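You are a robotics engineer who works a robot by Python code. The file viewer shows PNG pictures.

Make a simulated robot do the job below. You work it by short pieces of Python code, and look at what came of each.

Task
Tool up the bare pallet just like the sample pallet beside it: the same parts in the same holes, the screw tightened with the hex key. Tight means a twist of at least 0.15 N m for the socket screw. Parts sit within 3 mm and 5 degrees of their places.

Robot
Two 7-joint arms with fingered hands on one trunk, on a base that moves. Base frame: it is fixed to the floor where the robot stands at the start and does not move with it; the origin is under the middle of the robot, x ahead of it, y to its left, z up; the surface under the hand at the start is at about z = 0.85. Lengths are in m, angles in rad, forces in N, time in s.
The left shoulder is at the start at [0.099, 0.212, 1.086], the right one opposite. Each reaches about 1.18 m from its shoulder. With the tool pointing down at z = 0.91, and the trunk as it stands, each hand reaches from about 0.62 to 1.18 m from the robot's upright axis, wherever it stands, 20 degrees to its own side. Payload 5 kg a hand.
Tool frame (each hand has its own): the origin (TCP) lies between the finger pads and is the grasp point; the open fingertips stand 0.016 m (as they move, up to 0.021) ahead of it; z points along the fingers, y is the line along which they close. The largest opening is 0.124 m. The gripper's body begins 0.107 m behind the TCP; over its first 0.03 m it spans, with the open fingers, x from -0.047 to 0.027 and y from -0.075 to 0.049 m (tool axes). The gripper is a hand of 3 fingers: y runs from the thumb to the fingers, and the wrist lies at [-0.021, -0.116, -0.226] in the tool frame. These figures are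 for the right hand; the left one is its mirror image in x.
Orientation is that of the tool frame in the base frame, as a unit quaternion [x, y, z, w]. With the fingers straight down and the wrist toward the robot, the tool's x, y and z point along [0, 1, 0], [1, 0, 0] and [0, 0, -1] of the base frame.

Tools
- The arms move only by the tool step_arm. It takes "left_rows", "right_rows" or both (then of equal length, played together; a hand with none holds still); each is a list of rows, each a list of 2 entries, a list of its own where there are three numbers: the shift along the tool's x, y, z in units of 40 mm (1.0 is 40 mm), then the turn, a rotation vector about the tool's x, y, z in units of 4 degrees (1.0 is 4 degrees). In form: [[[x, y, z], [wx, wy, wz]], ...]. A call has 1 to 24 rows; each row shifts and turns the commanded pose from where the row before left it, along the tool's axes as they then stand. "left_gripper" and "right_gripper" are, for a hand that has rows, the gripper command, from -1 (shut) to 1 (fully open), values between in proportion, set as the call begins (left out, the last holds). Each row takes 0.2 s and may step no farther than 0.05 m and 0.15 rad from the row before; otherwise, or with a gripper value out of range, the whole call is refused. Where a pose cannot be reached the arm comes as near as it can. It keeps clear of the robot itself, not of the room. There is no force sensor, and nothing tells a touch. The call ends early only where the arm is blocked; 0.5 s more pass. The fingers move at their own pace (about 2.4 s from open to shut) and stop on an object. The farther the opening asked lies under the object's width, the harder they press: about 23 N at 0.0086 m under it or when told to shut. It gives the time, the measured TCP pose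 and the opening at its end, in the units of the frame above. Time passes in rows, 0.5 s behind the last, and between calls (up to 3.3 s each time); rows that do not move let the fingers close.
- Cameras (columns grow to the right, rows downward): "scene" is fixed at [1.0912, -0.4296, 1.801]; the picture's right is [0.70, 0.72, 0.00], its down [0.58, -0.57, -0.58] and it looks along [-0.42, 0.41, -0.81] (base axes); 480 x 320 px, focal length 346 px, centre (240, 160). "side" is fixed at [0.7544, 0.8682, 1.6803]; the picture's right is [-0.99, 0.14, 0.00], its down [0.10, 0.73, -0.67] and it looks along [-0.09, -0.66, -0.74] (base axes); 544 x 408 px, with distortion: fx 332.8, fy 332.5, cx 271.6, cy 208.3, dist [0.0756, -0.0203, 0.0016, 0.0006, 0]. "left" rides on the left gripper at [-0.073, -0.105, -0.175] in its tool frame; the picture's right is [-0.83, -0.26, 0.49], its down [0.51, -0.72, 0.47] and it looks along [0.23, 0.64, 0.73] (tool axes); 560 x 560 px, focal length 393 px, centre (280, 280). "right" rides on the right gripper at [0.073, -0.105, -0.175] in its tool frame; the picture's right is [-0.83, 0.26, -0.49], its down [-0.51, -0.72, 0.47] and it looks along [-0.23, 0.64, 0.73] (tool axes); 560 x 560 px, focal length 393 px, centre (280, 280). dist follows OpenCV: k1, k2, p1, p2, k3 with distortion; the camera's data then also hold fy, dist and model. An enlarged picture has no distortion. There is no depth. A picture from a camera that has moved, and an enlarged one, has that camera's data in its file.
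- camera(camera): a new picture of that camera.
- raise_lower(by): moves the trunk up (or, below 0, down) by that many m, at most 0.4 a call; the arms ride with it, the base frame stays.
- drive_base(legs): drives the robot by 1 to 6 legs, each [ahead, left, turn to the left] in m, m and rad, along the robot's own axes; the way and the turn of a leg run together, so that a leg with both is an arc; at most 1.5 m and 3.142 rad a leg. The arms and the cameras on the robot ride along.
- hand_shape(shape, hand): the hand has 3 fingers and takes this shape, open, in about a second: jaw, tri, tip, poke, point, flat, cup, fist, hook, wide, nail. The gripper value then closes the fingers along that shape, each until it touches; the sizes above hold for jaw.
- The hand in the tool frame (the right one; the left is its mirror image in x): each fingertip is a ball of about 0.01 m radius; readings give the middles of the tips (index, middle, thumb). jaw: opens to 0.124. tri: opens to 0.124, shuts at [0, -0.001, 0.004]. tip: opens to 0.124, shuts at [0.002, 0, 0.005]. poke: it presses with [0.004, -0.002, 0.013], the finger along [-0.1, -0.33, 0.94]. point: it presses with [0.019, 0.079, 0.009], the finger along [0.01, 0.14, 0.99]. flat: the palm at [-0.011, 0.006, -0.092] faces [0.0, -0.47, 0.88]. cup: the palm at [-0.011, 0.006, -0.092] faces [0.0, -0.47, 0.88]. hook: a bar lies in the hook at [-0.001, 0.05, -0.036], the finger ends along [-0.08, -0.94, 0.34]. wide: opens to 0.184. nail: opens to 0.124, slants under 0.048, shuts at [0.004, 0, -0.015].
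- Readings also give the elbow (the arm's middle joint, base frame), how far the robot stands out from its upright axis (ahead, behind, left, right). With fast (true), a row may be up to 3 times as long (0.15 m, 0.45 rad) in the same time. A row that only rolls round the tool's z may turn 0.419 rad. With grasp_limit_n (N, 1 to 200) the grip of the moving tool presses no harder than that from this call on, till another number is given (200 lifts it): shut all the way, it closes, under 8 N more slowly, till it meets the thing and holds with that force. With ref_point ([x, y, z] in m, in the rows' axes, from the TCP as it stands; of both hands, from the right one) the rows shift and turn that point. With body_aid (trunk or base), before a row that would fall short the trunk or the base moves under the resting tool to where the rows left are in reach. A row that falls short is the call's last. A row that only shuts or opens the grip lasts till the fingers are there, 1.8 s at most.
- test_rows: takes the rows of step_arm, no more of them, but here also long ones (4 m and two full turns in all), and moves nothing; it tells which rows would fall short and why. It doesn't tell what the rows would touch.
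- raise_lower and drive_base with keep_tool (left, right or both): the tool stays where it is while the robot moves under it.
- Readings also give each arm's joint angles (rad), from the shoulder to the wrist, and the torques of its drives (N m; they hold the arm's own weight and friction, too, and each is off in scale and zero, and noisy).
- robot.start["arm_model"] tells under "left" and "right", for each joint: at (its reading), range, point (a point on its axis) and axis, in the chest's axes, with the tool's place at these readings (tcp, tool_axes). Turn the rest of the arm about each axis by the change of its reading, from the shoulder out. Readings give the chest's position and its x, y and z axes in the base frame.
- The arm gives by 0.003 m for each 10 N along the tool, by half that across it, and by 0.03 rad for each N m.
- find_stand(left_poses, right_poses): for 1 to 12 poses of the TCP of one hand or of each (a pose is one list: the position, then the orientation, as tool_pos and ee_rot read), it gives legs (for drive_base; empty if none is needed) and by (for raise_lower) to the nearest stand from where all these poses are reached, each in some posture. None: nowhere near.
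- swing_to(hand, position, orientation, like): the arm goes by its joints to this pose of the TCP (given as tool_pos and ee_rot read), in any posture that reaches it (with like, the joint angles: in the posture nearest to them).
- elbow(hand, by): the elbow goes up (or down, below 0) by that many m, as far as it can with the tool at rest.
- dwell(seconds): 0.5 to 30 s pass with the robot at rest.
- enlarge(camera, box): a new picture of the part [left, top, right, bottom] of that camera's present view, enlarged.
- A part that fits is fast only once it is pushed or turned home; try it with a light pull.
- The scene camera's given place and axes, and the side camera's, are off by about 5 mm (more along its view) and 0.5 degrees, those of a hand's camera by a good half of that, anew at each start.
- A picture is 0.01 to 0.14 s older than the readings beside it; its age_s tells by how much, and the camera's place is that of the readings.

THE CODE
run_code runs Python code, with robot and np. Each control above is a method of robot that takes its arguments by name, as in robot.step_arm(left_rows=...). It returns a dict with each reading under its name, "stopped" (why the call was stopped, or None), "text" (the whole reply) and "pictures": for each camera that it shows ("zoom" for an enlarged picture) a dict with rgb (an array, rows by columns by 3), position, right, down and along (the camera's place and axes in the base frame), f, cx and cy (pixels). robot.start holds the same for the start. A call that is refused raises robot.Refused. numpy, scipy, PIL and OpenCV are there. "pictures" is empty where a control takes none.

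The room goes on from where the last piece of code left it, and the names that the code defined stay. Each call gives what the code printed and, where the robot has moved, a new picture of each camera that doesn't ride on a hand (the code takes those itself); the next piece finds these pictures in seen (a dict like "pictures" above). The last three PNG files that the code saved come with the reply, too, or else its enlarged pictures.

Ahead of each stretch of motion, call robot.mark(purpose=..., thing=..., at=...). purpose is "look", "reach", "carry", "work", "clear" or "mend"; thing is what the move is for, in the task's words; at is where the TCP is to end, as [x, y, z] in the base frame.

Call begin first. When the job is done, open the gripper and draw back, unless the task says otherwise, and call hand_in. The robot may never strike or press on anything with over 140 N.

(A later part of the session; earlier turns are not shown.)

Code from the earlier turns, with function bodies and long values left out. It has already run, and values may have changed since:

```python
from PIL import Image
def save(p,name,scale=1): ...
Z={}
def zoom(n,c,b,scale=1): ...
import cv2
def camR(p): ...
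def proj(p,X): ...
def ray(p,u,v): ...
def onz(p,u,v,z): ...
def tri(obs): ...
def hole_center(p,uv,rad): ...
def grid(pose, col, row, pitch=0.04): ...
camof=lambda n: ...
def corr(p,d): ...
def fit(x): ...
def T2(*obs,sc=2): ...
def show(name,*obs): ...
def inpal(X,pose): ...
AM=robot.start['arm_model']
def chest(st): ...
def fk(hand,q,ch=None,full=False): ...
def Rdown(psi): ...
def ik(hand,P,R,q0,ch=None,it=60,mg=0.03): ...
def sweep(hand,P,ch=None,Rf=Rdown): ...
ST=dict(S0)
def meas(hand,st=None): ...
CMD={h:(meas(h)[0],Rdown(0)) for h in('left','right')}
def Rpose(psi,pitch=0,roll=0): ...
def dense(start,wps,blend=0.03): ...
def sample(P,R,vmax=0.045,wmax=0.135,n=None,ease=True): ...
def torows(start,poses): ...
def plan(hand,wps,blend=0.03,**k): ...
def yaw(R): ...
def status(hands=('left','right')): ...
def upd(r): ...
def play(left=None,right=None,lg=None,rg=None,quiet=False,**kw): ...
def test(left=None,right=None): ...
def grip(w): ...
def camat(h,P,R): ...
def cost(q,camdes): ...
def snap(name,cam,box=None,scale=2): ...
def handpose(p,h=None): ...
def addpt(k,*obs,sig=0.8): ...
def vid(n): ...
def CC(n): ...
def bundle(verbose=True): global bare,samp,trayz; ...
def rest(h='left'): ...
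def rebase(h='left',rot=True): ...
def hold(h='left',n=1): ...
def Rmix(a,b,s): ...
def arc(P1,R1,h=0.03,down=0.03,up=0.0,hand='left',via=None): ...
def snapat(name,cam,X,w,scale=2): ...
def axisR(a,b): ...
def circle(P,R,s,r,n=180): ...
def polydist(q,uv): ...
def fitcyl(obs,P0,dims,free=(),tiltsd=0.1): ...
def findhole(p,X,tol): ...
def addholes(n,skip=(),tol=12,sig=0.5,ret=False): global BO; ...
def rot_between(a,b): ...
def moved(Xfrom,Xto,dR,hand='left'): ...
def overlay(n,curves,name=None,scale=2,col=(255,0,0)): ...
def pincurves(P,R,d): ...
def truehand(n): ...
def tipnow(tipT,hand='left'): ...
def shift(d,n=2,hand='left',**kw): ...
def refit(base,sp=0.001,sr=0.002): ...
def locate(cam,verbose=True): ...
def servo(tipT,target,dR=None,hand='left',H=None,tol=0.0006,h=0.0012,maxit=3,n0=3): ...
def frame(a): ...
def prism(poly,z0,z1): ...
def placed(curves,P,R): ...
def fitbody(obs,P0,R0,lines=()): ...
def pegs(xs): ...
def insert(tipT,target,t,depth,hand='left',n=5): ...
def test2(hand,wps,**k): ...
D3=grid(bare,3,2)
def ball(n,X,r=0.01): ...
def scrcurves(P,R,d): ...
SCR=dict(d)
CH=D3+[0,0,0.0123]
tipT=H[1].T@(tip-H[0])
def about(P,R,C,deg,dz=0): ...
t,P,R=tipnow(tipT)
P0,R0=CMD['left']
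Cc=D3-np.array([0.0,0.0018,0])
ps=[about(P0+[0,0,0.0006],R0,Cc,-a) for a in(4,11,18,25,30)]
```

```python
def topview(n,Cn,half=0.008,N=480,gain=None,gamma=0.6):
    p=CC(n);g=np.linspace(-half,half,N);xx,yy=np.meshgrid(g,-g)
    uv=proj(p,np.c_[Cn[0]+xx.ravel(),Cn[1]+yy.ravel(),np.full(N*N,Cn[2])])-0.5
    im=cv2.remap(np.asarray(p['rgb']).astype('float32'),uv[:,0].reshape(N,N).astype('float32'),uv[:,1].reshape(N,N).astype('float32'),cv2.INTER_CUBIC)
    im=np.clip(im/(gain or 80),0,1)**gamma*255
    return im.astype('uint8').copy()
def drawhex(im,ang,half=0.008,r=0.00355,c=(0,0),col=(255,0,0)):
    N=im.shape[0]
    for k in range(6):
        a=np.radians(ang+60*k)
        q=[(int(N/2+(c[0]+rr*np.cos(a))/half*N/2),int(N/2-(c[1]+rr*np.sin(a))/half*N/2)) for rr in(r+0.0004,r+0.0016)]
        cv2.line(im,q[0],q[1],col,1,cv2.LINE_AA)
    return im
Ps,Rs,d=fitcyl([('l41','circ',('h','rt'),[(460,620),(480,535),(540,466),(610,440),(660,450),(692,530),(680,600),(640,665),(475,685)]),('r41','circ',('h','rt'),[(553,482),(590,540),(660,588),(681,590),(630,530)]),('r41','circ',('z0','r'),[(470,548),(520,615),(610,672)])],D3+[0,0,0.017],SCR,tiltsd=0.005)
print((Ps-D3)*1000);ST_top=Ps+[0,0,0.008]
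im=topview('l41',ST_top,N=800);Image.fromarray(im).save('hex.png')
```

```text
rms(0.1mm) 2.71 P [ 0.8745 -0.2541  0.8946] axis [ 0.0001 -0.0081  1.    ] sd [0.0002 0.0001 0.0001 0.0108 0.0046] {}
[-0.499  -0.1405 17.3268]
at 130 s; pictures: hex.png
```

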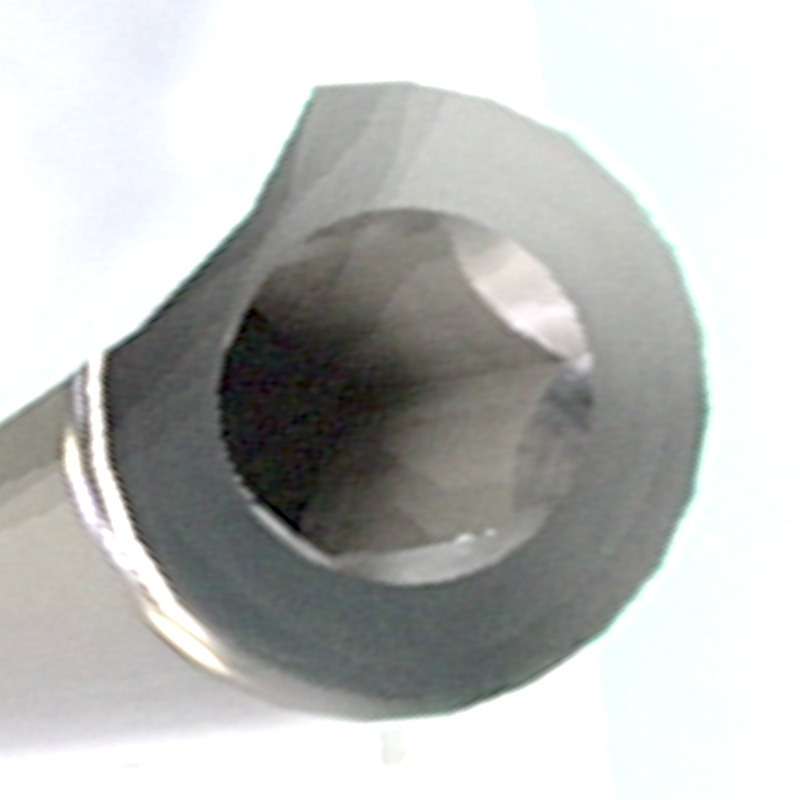

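```python
HEX=11.0
k=2/1.5
def K(name,d,s,l=None):
    o=[('d_key',d[0]*k,d[1]*k),('s_key',*s)]+([('l_key',*l)] if l else [])
    X,r=T2(*o);print(name,X,round(r,4));return X
kl=K('long end',(456,456),(565,103),(136,810));ks=K('short end',(301,189),(486,455),(620,220));km=K('mark',(440,296),(461,233),(449,569))
ka=(kl-km)*[1,1,0];ka/=np.linalg.norm(ka);kaz=np.degrees(np.arctan2(ka[1],ka[0]));ksd=np.array([ka[1],-ka[0],0])
KO=kl+ka*((ks-kl)@ka);KO[2]=(kl[2]+ks[2])/2;print('O',KO,'az',kaz,'La',(kl-KO)@ka,'Ls',(ks-KO)@ksd)
def ink(X):return np.array([(X-KO)@ka,(X-KO)@ksd,X[2]-KO[2]])*1000
for n,d_,s_,l_ in[('plate c1',(536,499),(499,85),(200,978)),('plate c2',(285,543),(731,227),None),('block c1',(494,114),(240,396),(980,365)),('block c2',(260,153),(479,549),(710,116)),('block c3',(501,188),(304,318),(803,494)),('rail c1',(522,396),(457,124),(281,850)),('rail c2',(273,441),(693,270),(105,550)),('rail c3',(524,412),(474,104),(328,827))]:
    print('   ',ink(K(n,d_,s_,l_)).round(1))
```

```text
long end [0.9113 0.2699 0.8668] 0.0005
short end [0.9521 0.1819 0.8674] 0.0002
mark [0.9158 0.2229 0.8695] 0.0002
O [0.92   0.1788 0.8671] az 95.45984440829402 La 0.09145297282177049 Ls 0.032279556591404183
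plate c1 [0.8949 0.2741 0.852 ] 0.0007
    [ 97.3 -15.9 -15.1]
plate c2 [0.9541 0.2796 0.8526] 0.0001
    [ 97.1  43.5 -14.5]
block c1 [0.9053 0.1592 0.8624] 0.0004
    [-18.1 -16.5  -4.7]
block c2 [0.9639 0.1648 0.8628] 0.0003
    [-18.2  42.4  -4.3]
block c3 [0.9029 0.1844 0.8626] 0.0006
    [  7.2 -16.4  -4.5]
rail c1 [0.8965 0.2538 0.8628] 0.0033
    [ 76.8 -16.2  -4.3]
rail c2 [0.956  0.2563 0.8625] 0.0003
    [73.8 43.2 -4.6]
rail c3 [0.8962 0.2545 0.8636] 0.0036
    [ 77.6 -16.5  -3.5]
at 130 s; pictures: none, as the robot has not moved
```

```python
def follow(hand,q,start,wps,ch=None):
    worst=0;rg=np.array(AM[hand]['range']);mm=9
    for P,R in sample(*dense(start,wps),ease=False):
        q,e=ik(hand,P,R,q,ch);worst=max(worst,e)
    return q,worst
def keyframe(az,roll=0):
    # columns a,s,n ; roll>0 turns the short arm downward
    a=np.array([np.cos(np.radians(az)),np.sin(np.radians(az)),0]);s0=np.array([a[1],-a[0],0]);r=np.radians(roll)
    s=np.cos(r)*s0+np.sin(r)*np.array([0,0,-1.]);return np.c_[a,s,np.cross(a,s)]
KR0=keyframe(kaz)
def giver(O,KR,r=0.0365): return O+KR@[r,0,-0.004],KR
def taker(O,KR,r=0.073):
    R=np.c_[KR[:,0],-KR[:,2],KR[:,1]];return O+KR[:,0]*r-R[:,2]*0.004,R
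gk=giver(KO,KR0);print(gk[0],yaw(gk[1]))
qR,e=follow('right',np.array(ST['right_joint angles']),CMD['right'],[(np.array([0.72,-0.2,1.05]),Rpose(5,10)),(gk[0]+[0,0,0.06],gk[1]),gk]);print(qR.round(2),e)
for O in([0.80,0.10,1.02],[0.80,0.0,1.02],[0.75,0.05,1.0]):
  for az in(5.5,25):
    for roll in(50,70,90):
        O=np.array(O);KR=keyframe(az,roll);g=giver(O,KR);t=taker(O,KR)
        q1,e1=follow('right',qR,gk,[(gk[0]+[0,0,0.06],gk[1]),g])
        q2,e2=follow('left',np.array(ST['left_joint angles']),CMD['left'],[(np.array([0.8,0.0,1.02]),Rpose(-50,10)),(t[0]+[0,0.35,0],t[1]),t])
        print(O,az,roll,'R',q1.round(2),round(e1,3),'L',q2.round(2),round(e2,3))
```

```text
[0.9165 0.2152 0.8711] 5.45984440829402
[ 1.99  0.   -1.19  1.17 -2.46  1.45 -2.2 ] 0.00014253559472062383
[0.8  0.1  1.02] 5.5 50 R [ 2.02  0.2  -0.86  1.3  -1.81  1.98 -0.67] 0.0 L [ 1.95  0.72 -1.04  1.27  2.44 -1.13 -1.13] 0.0
[0.8  0.1  1.02] 5.5 70 R [ 1.77  0.11 -0.46  1.38 -1.93  1.98 -0.74] 0.0 L [ 2.13  0.67 -1.2   1.25  2.2  -1.25 -0.95] 0.0
[0.8  0.1  1.02] 5.5 90 R [ 1.63  0.12 -0.33  1.42 -1.78  1.79 -0.78] 0.0 L [ 2.28  0.58 -1.33  1.2   2.   -1.41 -0.82] 0.0
[0.8  0.1  1.02] 25 50 R [ 2.09  0.16 -0.93  1.16 -1.74  1.98 -1.05] 0.0 L [ 1.95  0.91 -1.13  1.57  2.28 -0.7  -0.87] 0.0
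[0.8  0.1  1.02] 25 70 R [ 1.91  0.13 -0.63  1.14 -1.71  1.97 -1.08] 0.0 L [ 2.16  0.83 -1.27  1.5   2.01 -0.96 -0.57] 0.0
[0.8  0.1  1.02] 25 90 R [ 1.77  0.07 -0.4   1.11 -1.64  1.95 -1.11] 0.0 L [ 2.3   0.69 -1.37  1.38  1.87 -1.25 -0.45] 0.0
[0.8  0.   1.02] 5.5 50 R [ 2.02  0.38 -0.88  1.39 -1.72  1.98 -0.73] 0.0 L [ 1.97  0.61 -1.08  1.31  2.37 -1.   -1.06] 0.0
[0.8  0.   1.02] 5.5 70 R [ 1.77  0.29 -0.48  1.42 -1.78  1.98 -0.78] 0.0 L [ 2.15  0.56 -1.23  1.26  2.15 -1.15 -0.85] 0.0
[0.8  0.   1.02] 5.5 90 R [ 1.61  0.25 -0.28  1.44 -1.68  1.85 -0.83] 0.0 L [ 2.29  0.44 -1.36  1.18  1.98 -1.35 -0.73] 0.0
[0.8  0.   1.02] 25 50 R [ 2.09  0.34 -0.96  1.26 -1.65  1.98 -1.1 ] 0.0 L [ 2.01  0.8  -1.22  1.61  2.13 -0.57 -0.69] 0.0
[0.8  0.   1.02] 25 70 R [ 1.92  0.31 -0.69  1.2  -1.57  1.97 -1.13] 0.0 L [ 2.19  0.71 -1.32  1.52  1.9  -0.88 -0.41] 0.0
[0.8  0.   1.02] 25 90 R [ 1.78  0.25 -0.45  1.14 -1.48  1.97 -1.14] 0.0 L [ 2.32  0.56 -1.4   1.37  1.82 -1.2  -0.32] 0.0
[0.75 0.05 1.  ] 5.5 50 R [ 1.96  0.35 -0.87  1.54 -1.72  1.98 -0.58] 0.0 L [ 1.91  0.77 -1.09  1.48  2.42 -0.96 -1.07] 0.0
[0.75 0.05 1.  ] 5.5 70 R [ 1.68  0.25 -0.48  1.59 -1.81  1.97 -0.66] 0.0 L [ 2.11  0.72 -1.23  1.46  2.16 -1.11 -0.83] 0.0
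[0.75 0.05 1.  ] 5.5 90 R [ 1.52  0.2  -0.29  1.61 -1.72  1.83 -0.73] 0.0 L [ 2.26  0.61 -1.35  1.41  1.97 -1.31 -0.67] 0.0
[0.75 0.05 1.  ] 25 50 R [ 2.02  0.32 -0.93  1.42 -1.66  1.98 -0.95] 0.0 L [ 1.97  0.95 -1.22  1.76  2.2  -0.54 -0.75] 0.0
[0.75 0.05 1.  ] 25 70 R [ 1.82  0.27 -0.64  1.39 -1.62  1.97 -0.99] 0.0 L [ 2.15  0.86 -1.32  1.69  1.91 -0.85 -0.41] 0.0
[0.75 0.05 1.  ] 25 90 R [ 1.65  0.19 -0.4   1.34 -1.55  1.96 -1.02] 0.0 L [ 2.29  0.72 -1.4   1.57  1.81 -1.18 -0.28] 0.0
at 130 s; pictures: none, as the robot has not moved
```

```python
import inspect
status()
snap('s0','scene');snap('s1','side');snap('s2','left')
print(CMD)
```

```text
left [ 0.8784 -0.2545  0.8942] psi -27.3 err mm [-0.6  0.9  1.2] deg [-0.09  0.27  0.17] grip 0.025
   tips [[-3.7, 22.7, -14.1], [12.5, -4.6, -58.0], [-3.2, -22.7, -16.1]] q [2.269, 0.084, -1.6, 1.333, 0.988, -1.11, 0.902]
right [ 0.6118 -0.5112  0.9382] psi 22.2 err mm [-0.6 -0.5 -1.1] deg [-0.19 -0.07 -0.24] grip 0.1237
   tips [[8.3, 70.9, 3.7], [-15.8, 72.3, 5.0], [1.1, -71.9, 1.7]] q [1.478, 1.97, -1.023, 2.229, -2.005, 0.197, -2.747]
{'left': (array([ 0.879 , -0.2554,  0.893 ]), array([[ 0.4483,  0.8806,  0.1535],
       [ 0.8876, -0.4589,  0.0407],
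       [ 0.1063,  0.118 , -0.9873]])), 'right': (array([ 0.6124, -0.5107,  0.9393]), array([[-0.2836,  0.8226,  0.4928],
       [ 0.9412,  0.3371, -0.0211],
       [-0.1835,  0.4579, -0.8699]]))}
at 130 s; pictures: s0.png, s1.png, s2.png
```

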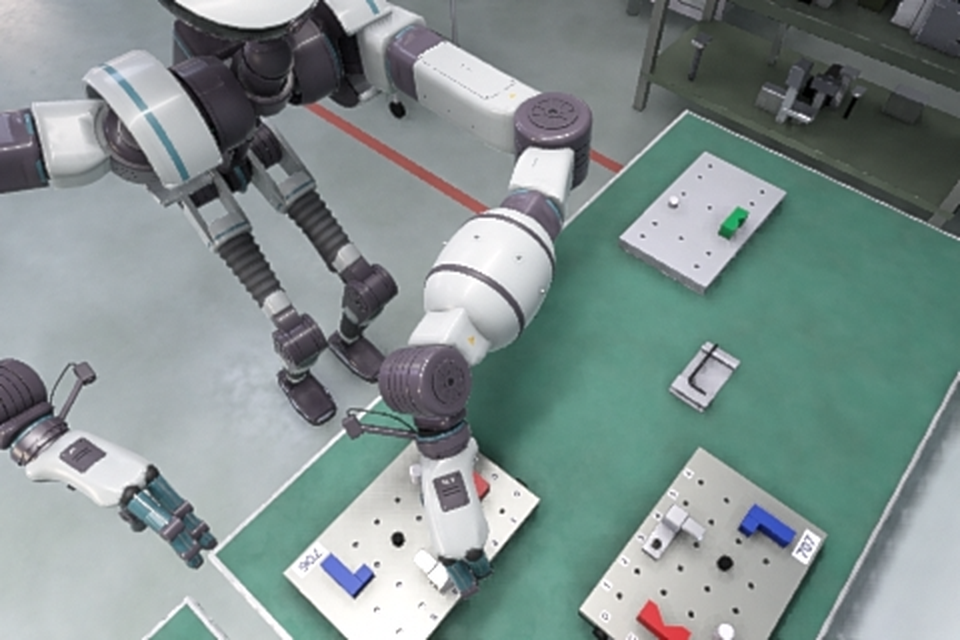

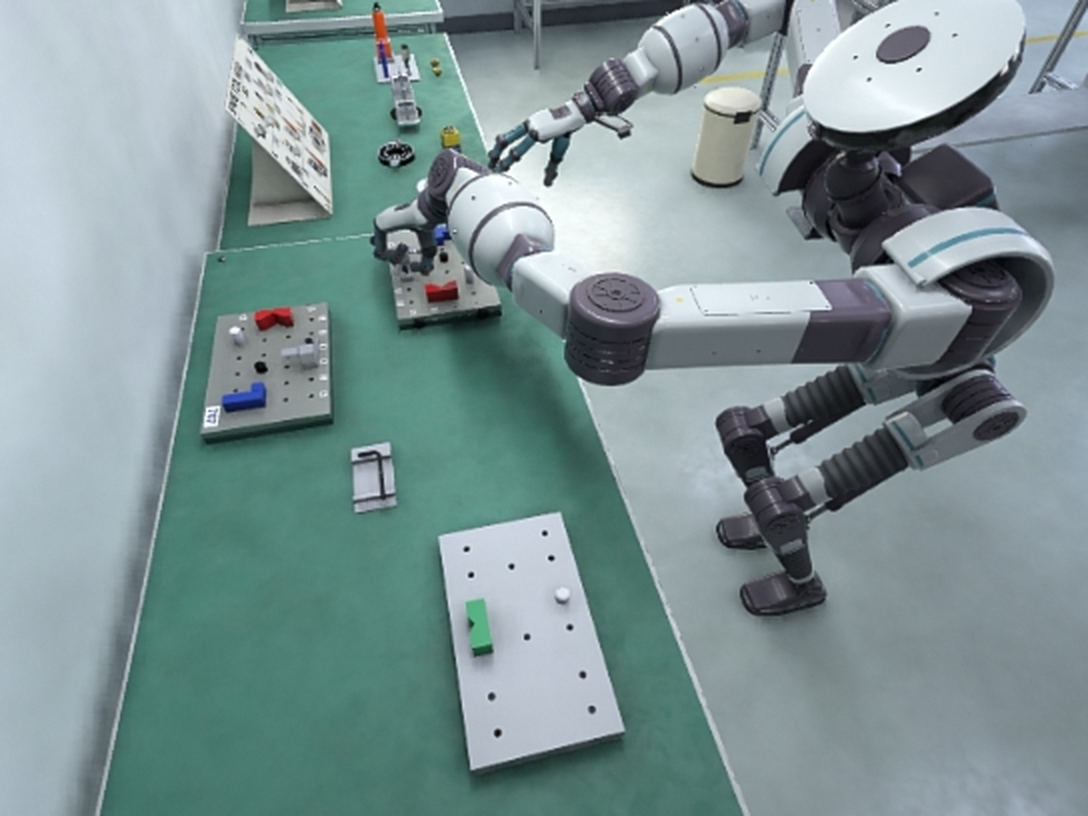

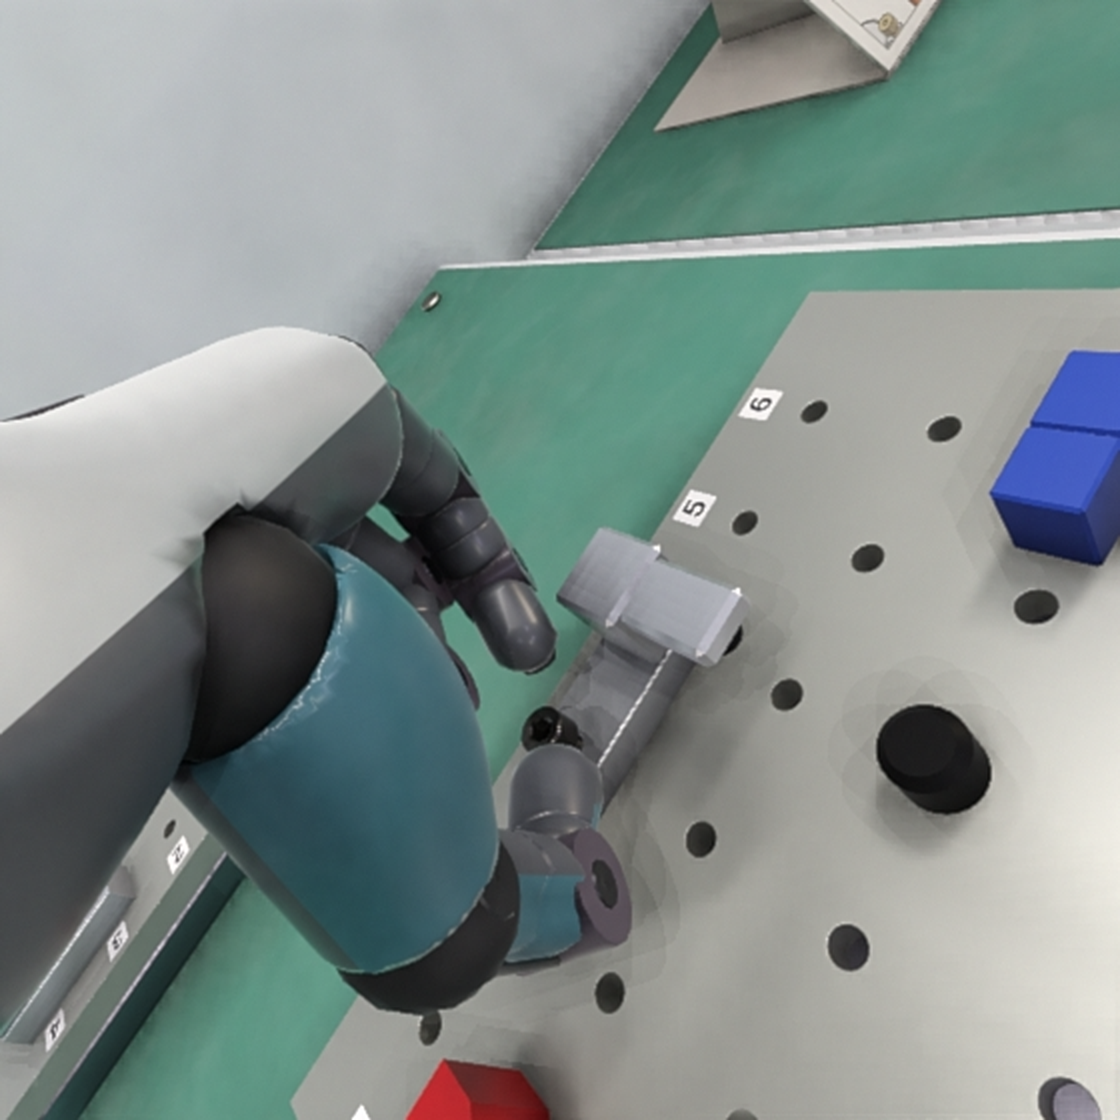

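```python
Pl,Rl=CMD['left'];Pr,Rr=CMD['right']
def tboth(L,R_):
    a=dict(left_rows=torows(CMD['left'],L),right_rows=torows(CMD['right'],R_))
    r=robot.test_rows(**a);print(r['text'])
for O in [np.array([0.80,0.10,1.02]),np.array([0.80,0.0,1.02])]:
    KR=keyframe(5.5,90);g=giver(O,KR);t=taker(O,KR)
    print(g,t,yaw(t[1]))
    Wl=(np.array([0.82,0.42,1.02]),Rpose(-84))
    L=[(Pl+[0,0,0.06],Rl),(np.array([0.86,0.05,1.02]),Rpose(-55)),Wl,Wl,Wl,Wl,Wl,Wl,(t[0]+[0,0,0.08],t[1]),(t[0]+[0,0,0.03],t[1]),t]
    R_=[(Pr,Rr),(Pr,Rr),(np.array([0.72,-0.2,1.05]),Rpose(14,14,-6)),(gk[0]+[0,0,0.06],gk[1]),gk,(gk[0]+[0,0,0.06],gk[1]),((gk[0]+g[0])/2+[0,0,0.04],Rmix(gk[1],g[1],.5)),g,g,g,g]
    tboth(L,R_)
```

```text
(array([0.8367, 0.0995, 1.02  ]), array([[ 0.9954,  0.    , -0.0958],
       [ 0.0958, -0.    ,  0.9954],
       [ 0.    , -1.    , -0.    ]])) (array([0.8727, 0.107 , 1.024 ]), array([[ 0.9954,  0.0958,  0.    ],
       [ 0.0958, -0.9954, -0.    ],
       [ 0.    ,  0.    , -1.    ]])) -84.5
every row is in reach
left fingertips at the last pose, as now bent (base frame): [[0.871, 0.084, 1.038], [0.885, 0.113, 1.08], [0.867, 0.13, 1.039]]
right fingertips at the last pose, as now bent (base frame): [[0.85, 0.101, 0.949], [0.825, 0.1, 0.948], [0.842, 0.099, 1.092]]
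(array([ 0.8367, -0.0005,  1.02  ]), array([[ 0.9954,  0.    , -0.0958],
       [ 0.0958, -0.    ,  0.9954],
       [ 0.    , -1.    , -0.    ]])) (array([0.8727, 0.007 , 1.024 ]), array([[ 0.9954,  0.0958,  0.    ],
       [ 0.0958, -0.9954, -0.    ],
       [ 0.    ,  0.    , -1.    ]])) -84.5
every row is in reach
left fingertips at the last pose, as now bent (base frame): [[0.871, -0.016, 1.038], [0.886, 0.013, 1.081], [0.868, 0.03, 1.04]]
right fingertips at the last pose, as now bent (base frame): [[0.85, 0.002, 0.949], [0.825, 0.0, 0.948], [0.841, -0.001, 1.092]]
at 130 s; pictures: scene, side
```

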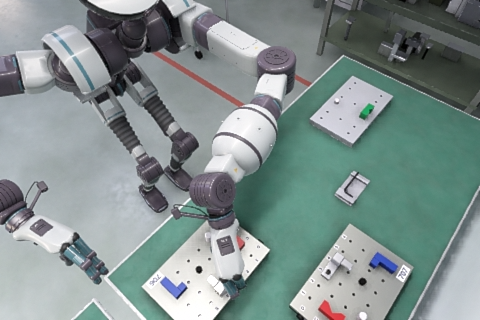

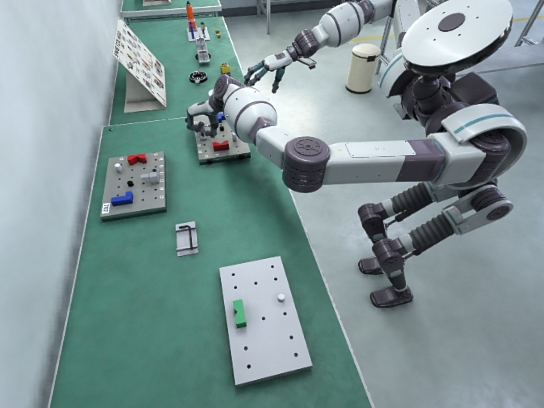

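```python
Pl,Rl=CMD['left']
W=(Pl+[0,0.004,0.075],Rpose(-30))
robot.mark(purpose='clear',thing='socket screw',at=W[0].tolist())
play(left=plan('left',[(Pl+[0,0,0.035],Rl),W],blend=0.01,n=5))
r=robot.hand_shape(shape='jaw',hand='left');upd(r);print(r['text'])
snapat('a1','right',D3+[0,0,0.02],60);snapat('a2','left',D3+[0,0,0.02],90)
```

```text
left [ 0.8793 -0.2512  0.9694] psi -30.0 err mm [0.3 0.2 1.4] deg [-0.2  -0.11  0.  ] grip 0.0255
   tips [[-3.7, 22.7, -14.1], [13.0, -4.4, -57.0], [-3.2, -22.7, -16.1]] q [2.297, 0.073, -1.485, 1.21, 1.237, -1.166, 0.681]
time_s: 132.1
left_tool_pos: [0.8794, -0.2512, 0.9693]
left_ee_rot: [0.866, 0.5, 0.0, 0.002]
left_grip_width: 0.1192
left_shape: jaw
left_fingertips: [[-0.0096, 0.0711, 0.0034], [0.0157, 0.0642, 0.005], [-0.0009, -0.0709, 0.0032]]
left_joint angles: [2.297, 0.073, -1.485, 1.211, 1.237, -1.166, 0.681]
left_joint torques: [44.67, 1.19, 17.34, -1.44, -0.69, 1.0, 0.61]
left_elbow: [0.5749, 0.2115, 1.1393]
right_tool_pos: [0.6118, -0.5113, 0.9382]
right_ee_rot: [0.56, 0.788, 0.137, 0.216]
right_grip_width: 0.1237
right_shape: jaw
right_fingertips: [[0.0083, 0.0709, 0.0037], [-0.0158, 0.0723, 0.005], [0.0011, -0.0719, 0.0017]]
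right_joint angles: [1.503, 1.951, -1.061, 2.225, -2.047, 0.204, -2.724]
right_joint torques: [8.33, 22.53, 17.15, -4.18, -0.23, -1.42, 0.45]
right_elbow: [-0.0048, -0.6668, 1.1986]
trunk travel left (down, up): [-0.275, 0.288]
robot x, y, heading: [-0.0008, -0.0021, 0.0]
stands out: [0.974, 0.297, 0.292, 0.749]
chest position: [0.0825, -0.0001, 1.1001]
chest axes: [[0.8087, 0.0, -0.5882], [0.0, 1.0, 0.0], [0.5882, 0.0, 0.8087]]
at 132 s; pictures: scene, side, a1.png, a2.png
```

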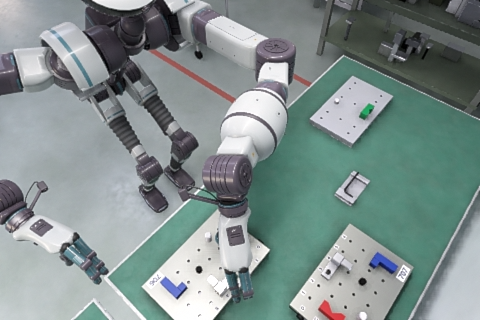

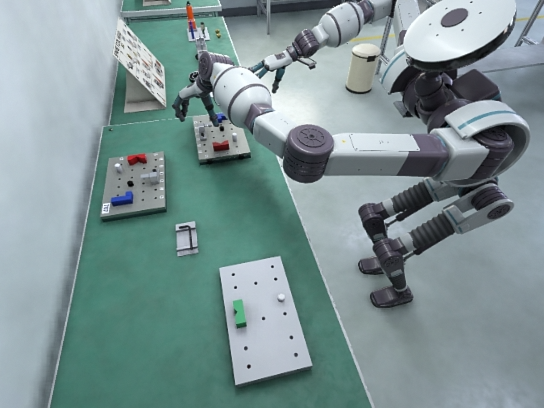

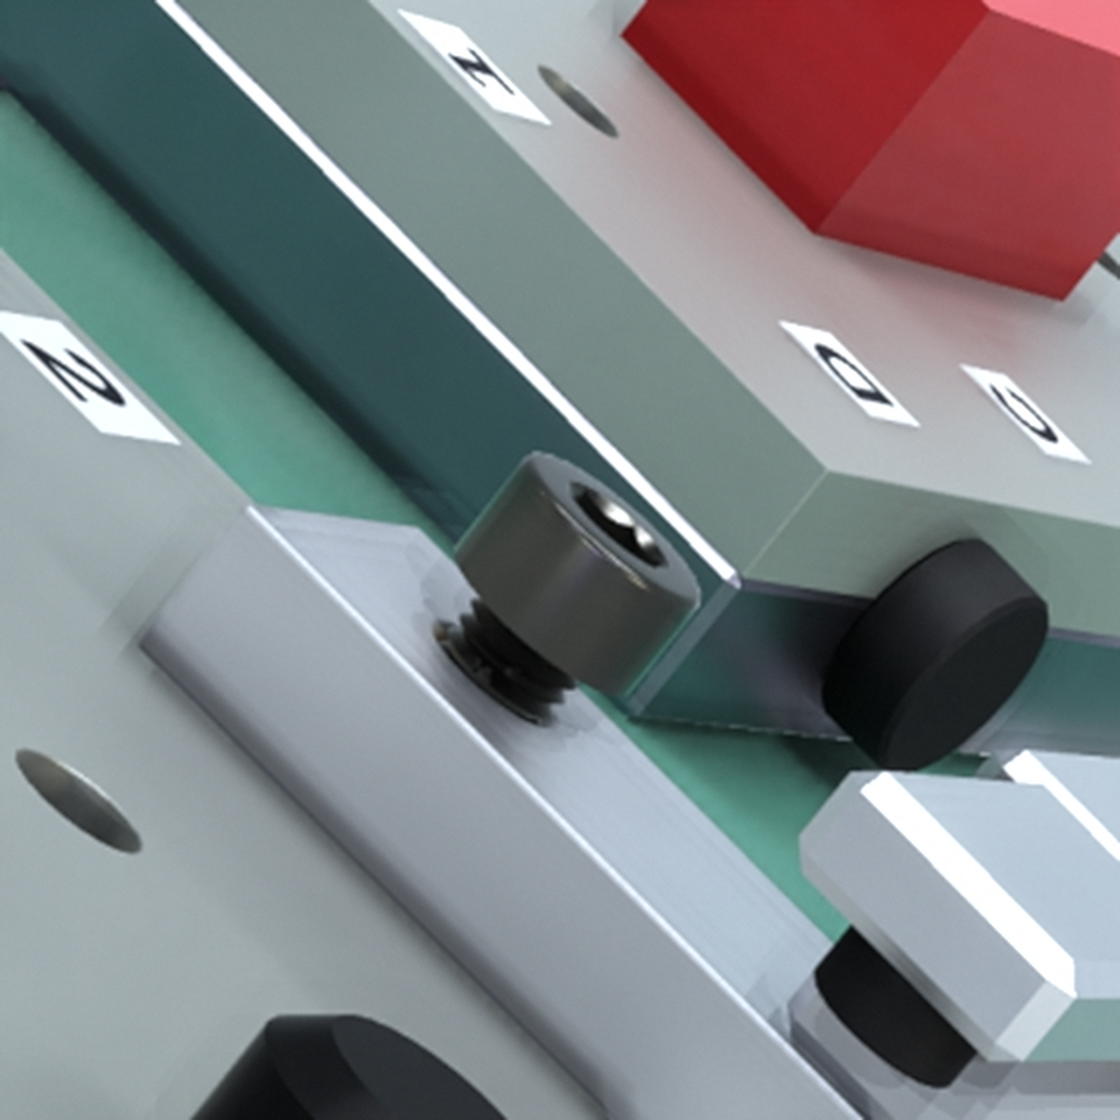

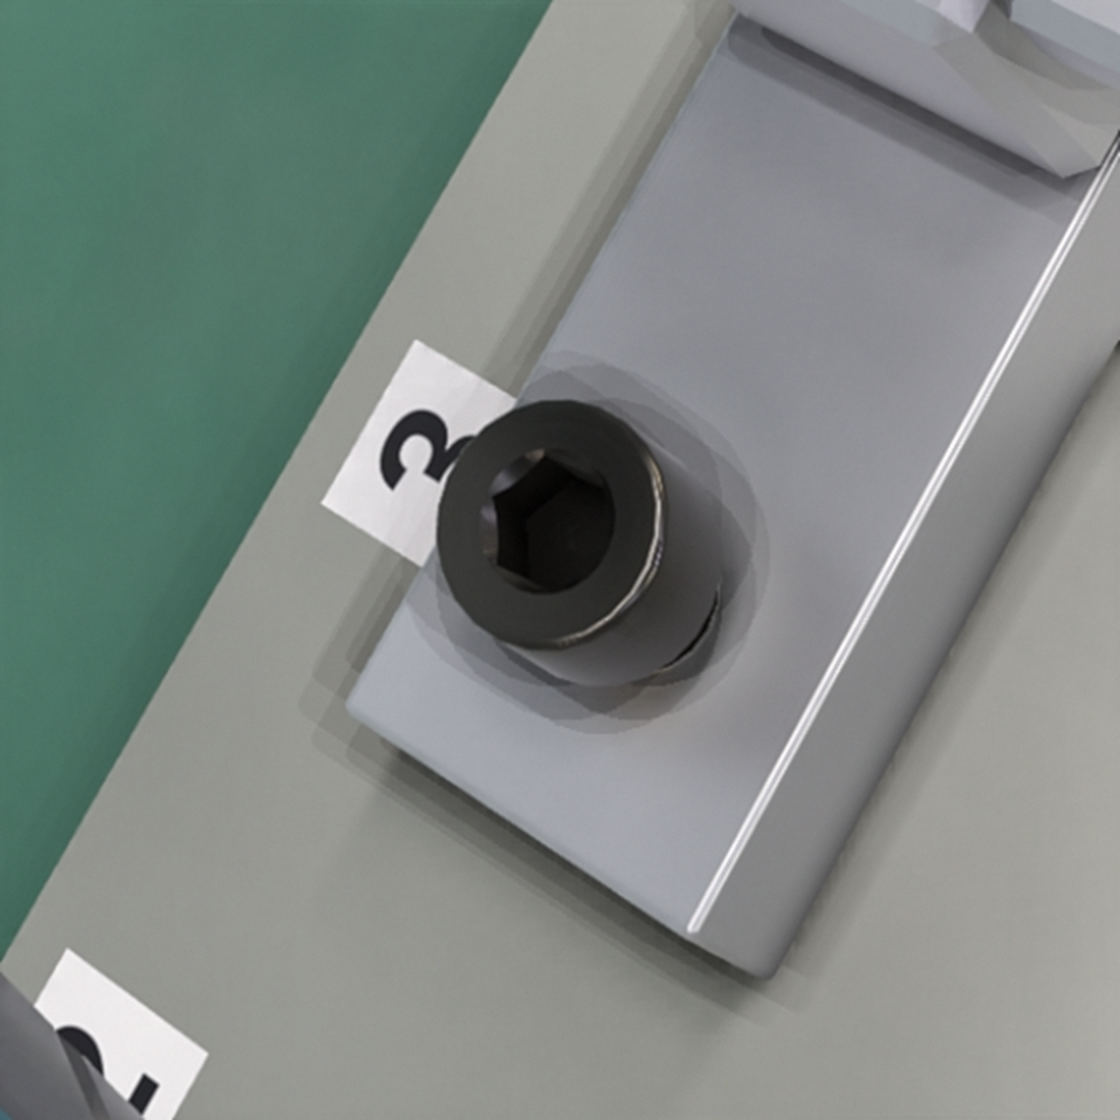

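```python
locate('left');locate('right')
# top face centre
X=T2(('a1',613,527),('a2',549,521));print(X,(X-D3)*1000 if isinstance(X,np.ndarray) else '')
```

```text
left 10 holes rms 0.32 [-0.97  0.6  -0.86 -0.05 -0.75  0.97]
right 10 holes rms 0.30 [-0.12 -0.59 -0.57  1.39 -1.29 -0.68]
(array([ 0.8751, -0.2538,  0.9018]), np.float64(0.00012134465023889753))
at 132 s; pictures: 618_zoom.png, 620_zoom.png, 621_zoom.png
```

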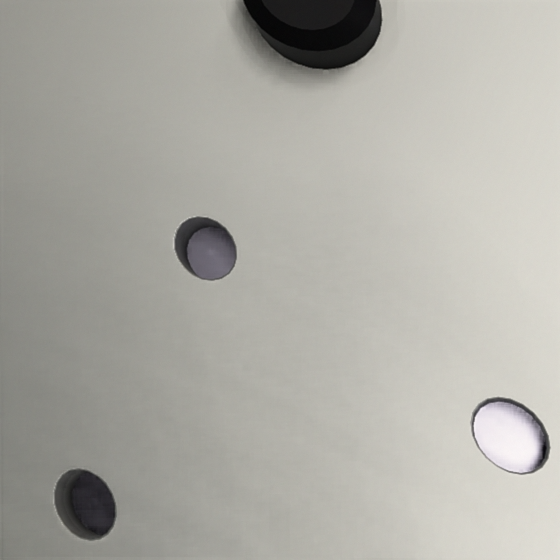

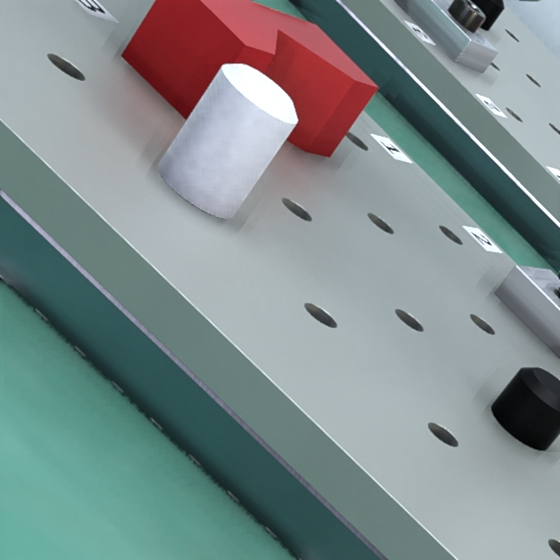

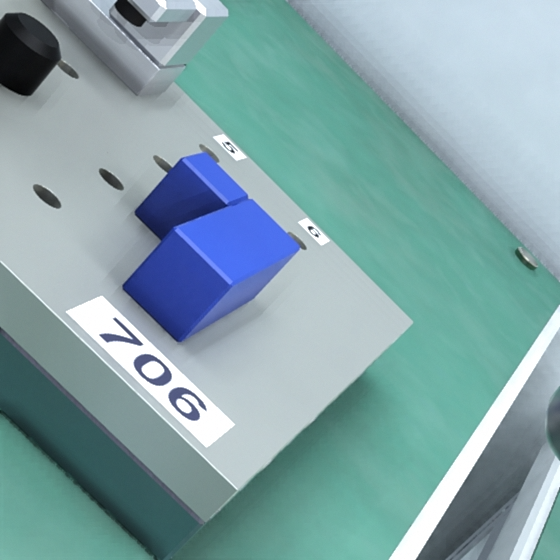

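```python
def T3(*obs,sc=2):
    X,r=tri([(CC(n),u/sc,v/sc) for n,u,v in obs]); return X,r.max()
ST0,e=T3(('a1',613,527),('a2',549,521));print(ST0,(ST0-D3)*1000,e)
def hexring(Cn,ang,af=0.006,dz=0):
    t=np.radians(ang+60*np.arange(7));r=af/np.sqrt(3);return Cn+np.c_[r*np.cos(t),r*np.sin(t),np.full(7,dz)]
snapat('a3','left',ST0,36,0)
im=np.asarray(Z['a3']['rgb']).astype('float32');Z['a3b']=dict(Z['a3']);Z['a3b']['rgb']=np.clip(im/70,0,1)**0.7*255
overlay('a3b',[circle(ST0,np.eye(3),0,0.006),circle(ST0,np.eye(3),0,0.00375),hexring(ST0,HEX,dz=-0.0005),hexring(ST0,HEX,dz=-0.005)],name='o1')
save(Z['a3b'],'o2.png',2)
```

```text
[ 0.8751 -0.2538  0.9018] [ 0.0903  0.0866 24.5157] 0.00012134465023889753
at 132 s; pictures: o1.png, o2.png
```

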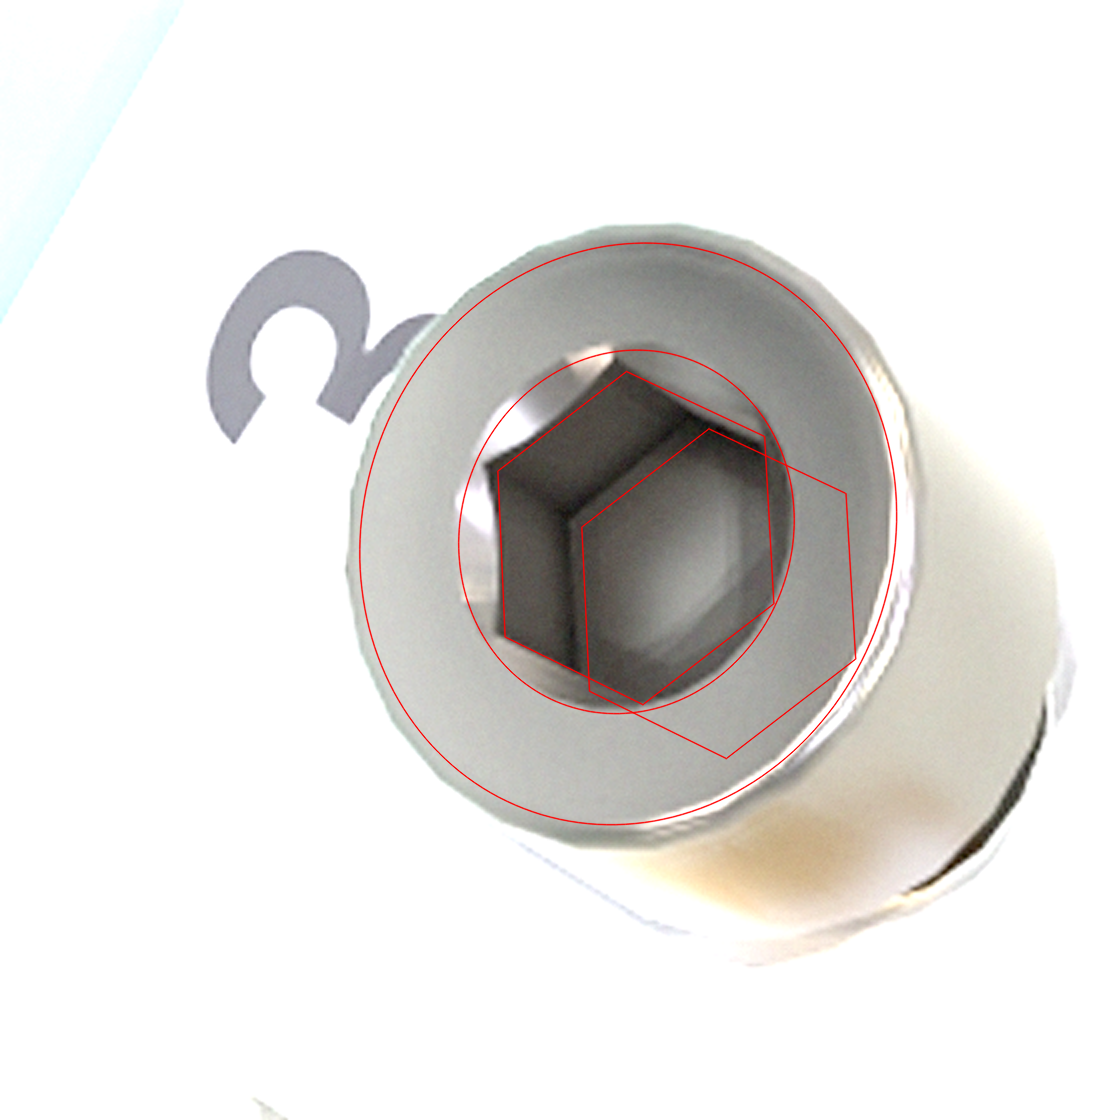

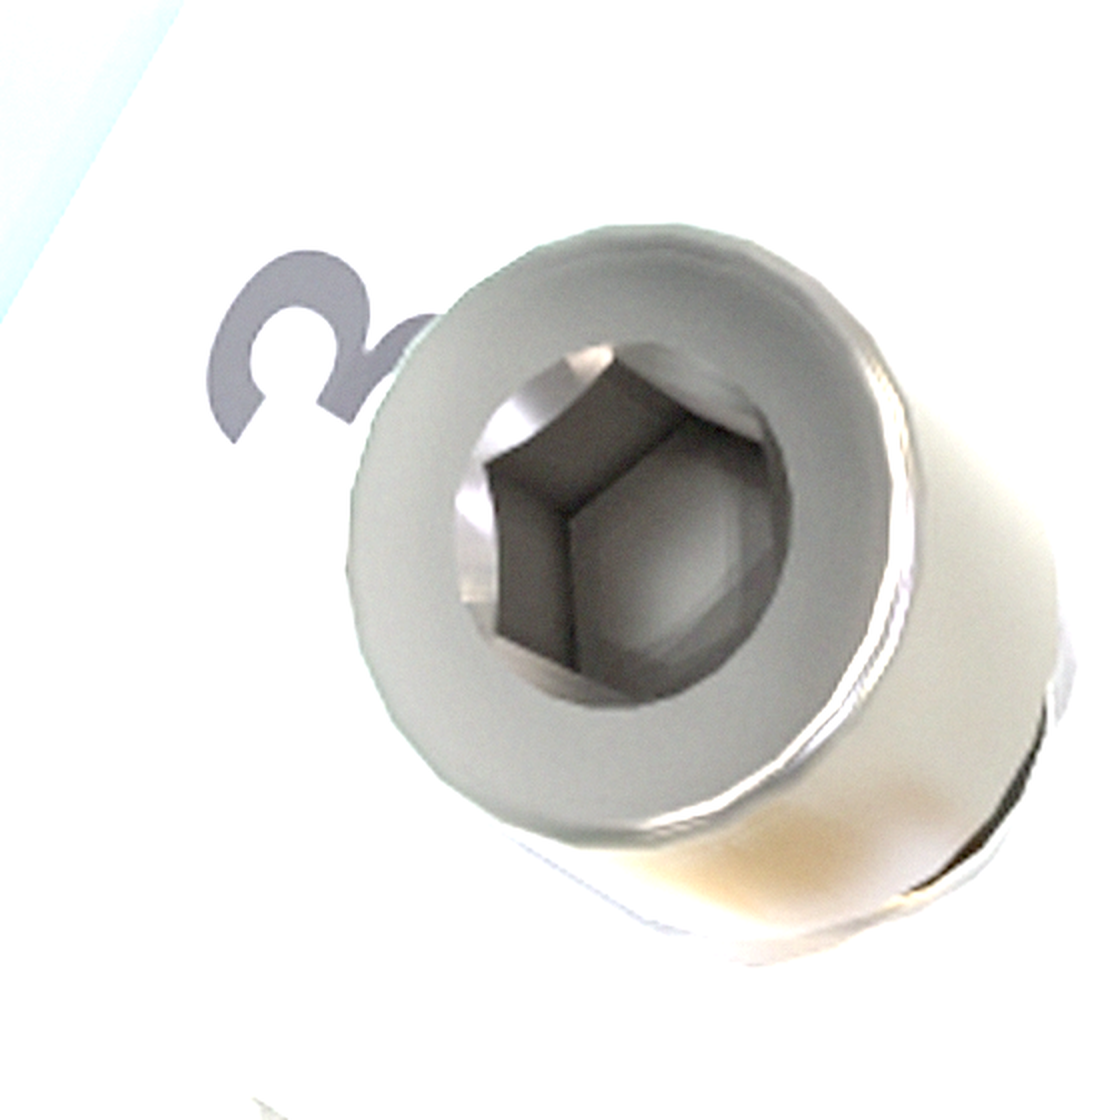

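```python
Wl=(np.array([0.87,0.44,0.99]),Rpose(-62))
Lp=plan('left',[(np.array([0.875,-0.1,1.0]),Rpose(-37)),Wl],blend=0.06,n=21)
Rg=(gk[0]+[0,0,0.04],gk[1])
Rp=hold('right',2)+plan('right',[(np.array([0.66,-0.40,1.01]),Rpose(19,20,-9)),(np.array([0.89,0.14,0.985]),Rpose(6)),Rg],blend=0.06,n=22)
Lp=Lp+[Lp[-1]]*3
print(np.round([np.linalg.norm(a[0]-b[0]) for a,b in zip(Lp,Rp)],2))
print(max(np.linalg.norm(a[0]-b[0]) for a,b in zip(Rp[1:],Rp[:-1])))
tboth(Lp,Rp)
```

```text
[0.38 0.4  0.42 0.42 0.41 0.4  0.39 0.38 0.38 0.37 0.36 0.35 0.34 0.34 0.33 0.33 0.33 0.32 0.32 0.31 0.28 0.26 0.25 0.24]
0.041380242561411026
every row is in reach
left fingertips at the last pose, as now bent (base frame): [[0.895, 0.374, 0.984], [0.913, 0.392, 0.983], [0.835, 0.503, 0.985]]
right fingertips at the last pose, as now bent (base frame): [[0.992, 0.227, 0.907], [0.995, 0.203, 0.906], [0.85, 0.206, 0.909]]
at 132 s; pictures: scene, side
```

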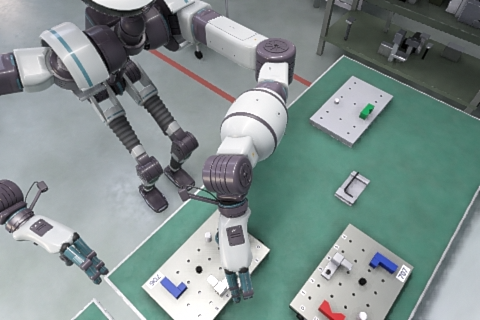

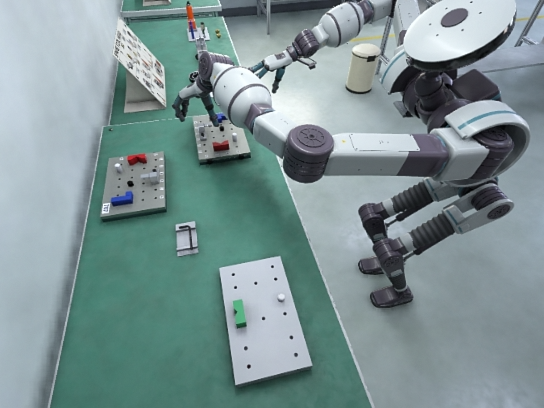

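```python
robot.mark(purpose='reach',thing='hex key',at=gk[0].tolist())
play(left=Lp,right=Rp,lg=grip(0.03),rg=grip(0.026),grasp_limit_n=8)
snap('b0','left');snapat('b1','left',KO+[0,0.04,0.015],150);snapat('b2','right',KO+[0,0.04,0.015],260)
```

```text
left [0.8686 0.4415 0.9879] psi -61.8 err mm [-1.4  1.5 -2.1] deg [-0.25  0.06  0.24] grip 0.0301
   tips [[-8.1, 25.0, 4.5], [16.7, 24.6, 4.2], [0.2, -26.5, 3.9]] q [2.175, 0.941, -1.216, 1.107, 1.918, -1.459, -0.89]
right [0.9208 0.2121 0.9112] psi 4.9 err mm [ 4.3 -3.1  0.1] deg [ 0.17 -0.15 -0.52] grip 0.0274
   tips [[8.2, 23.8, 5.0], [-14.8, 23.3, 4.2], [0.4, -23.4, 3.6]] q [2.063, 0.005, -1.216, 1.143, -2.381, 1.454, -2.19]
at 138 s; pictures: scene, side, b0.png, b1.png, b2.png
```

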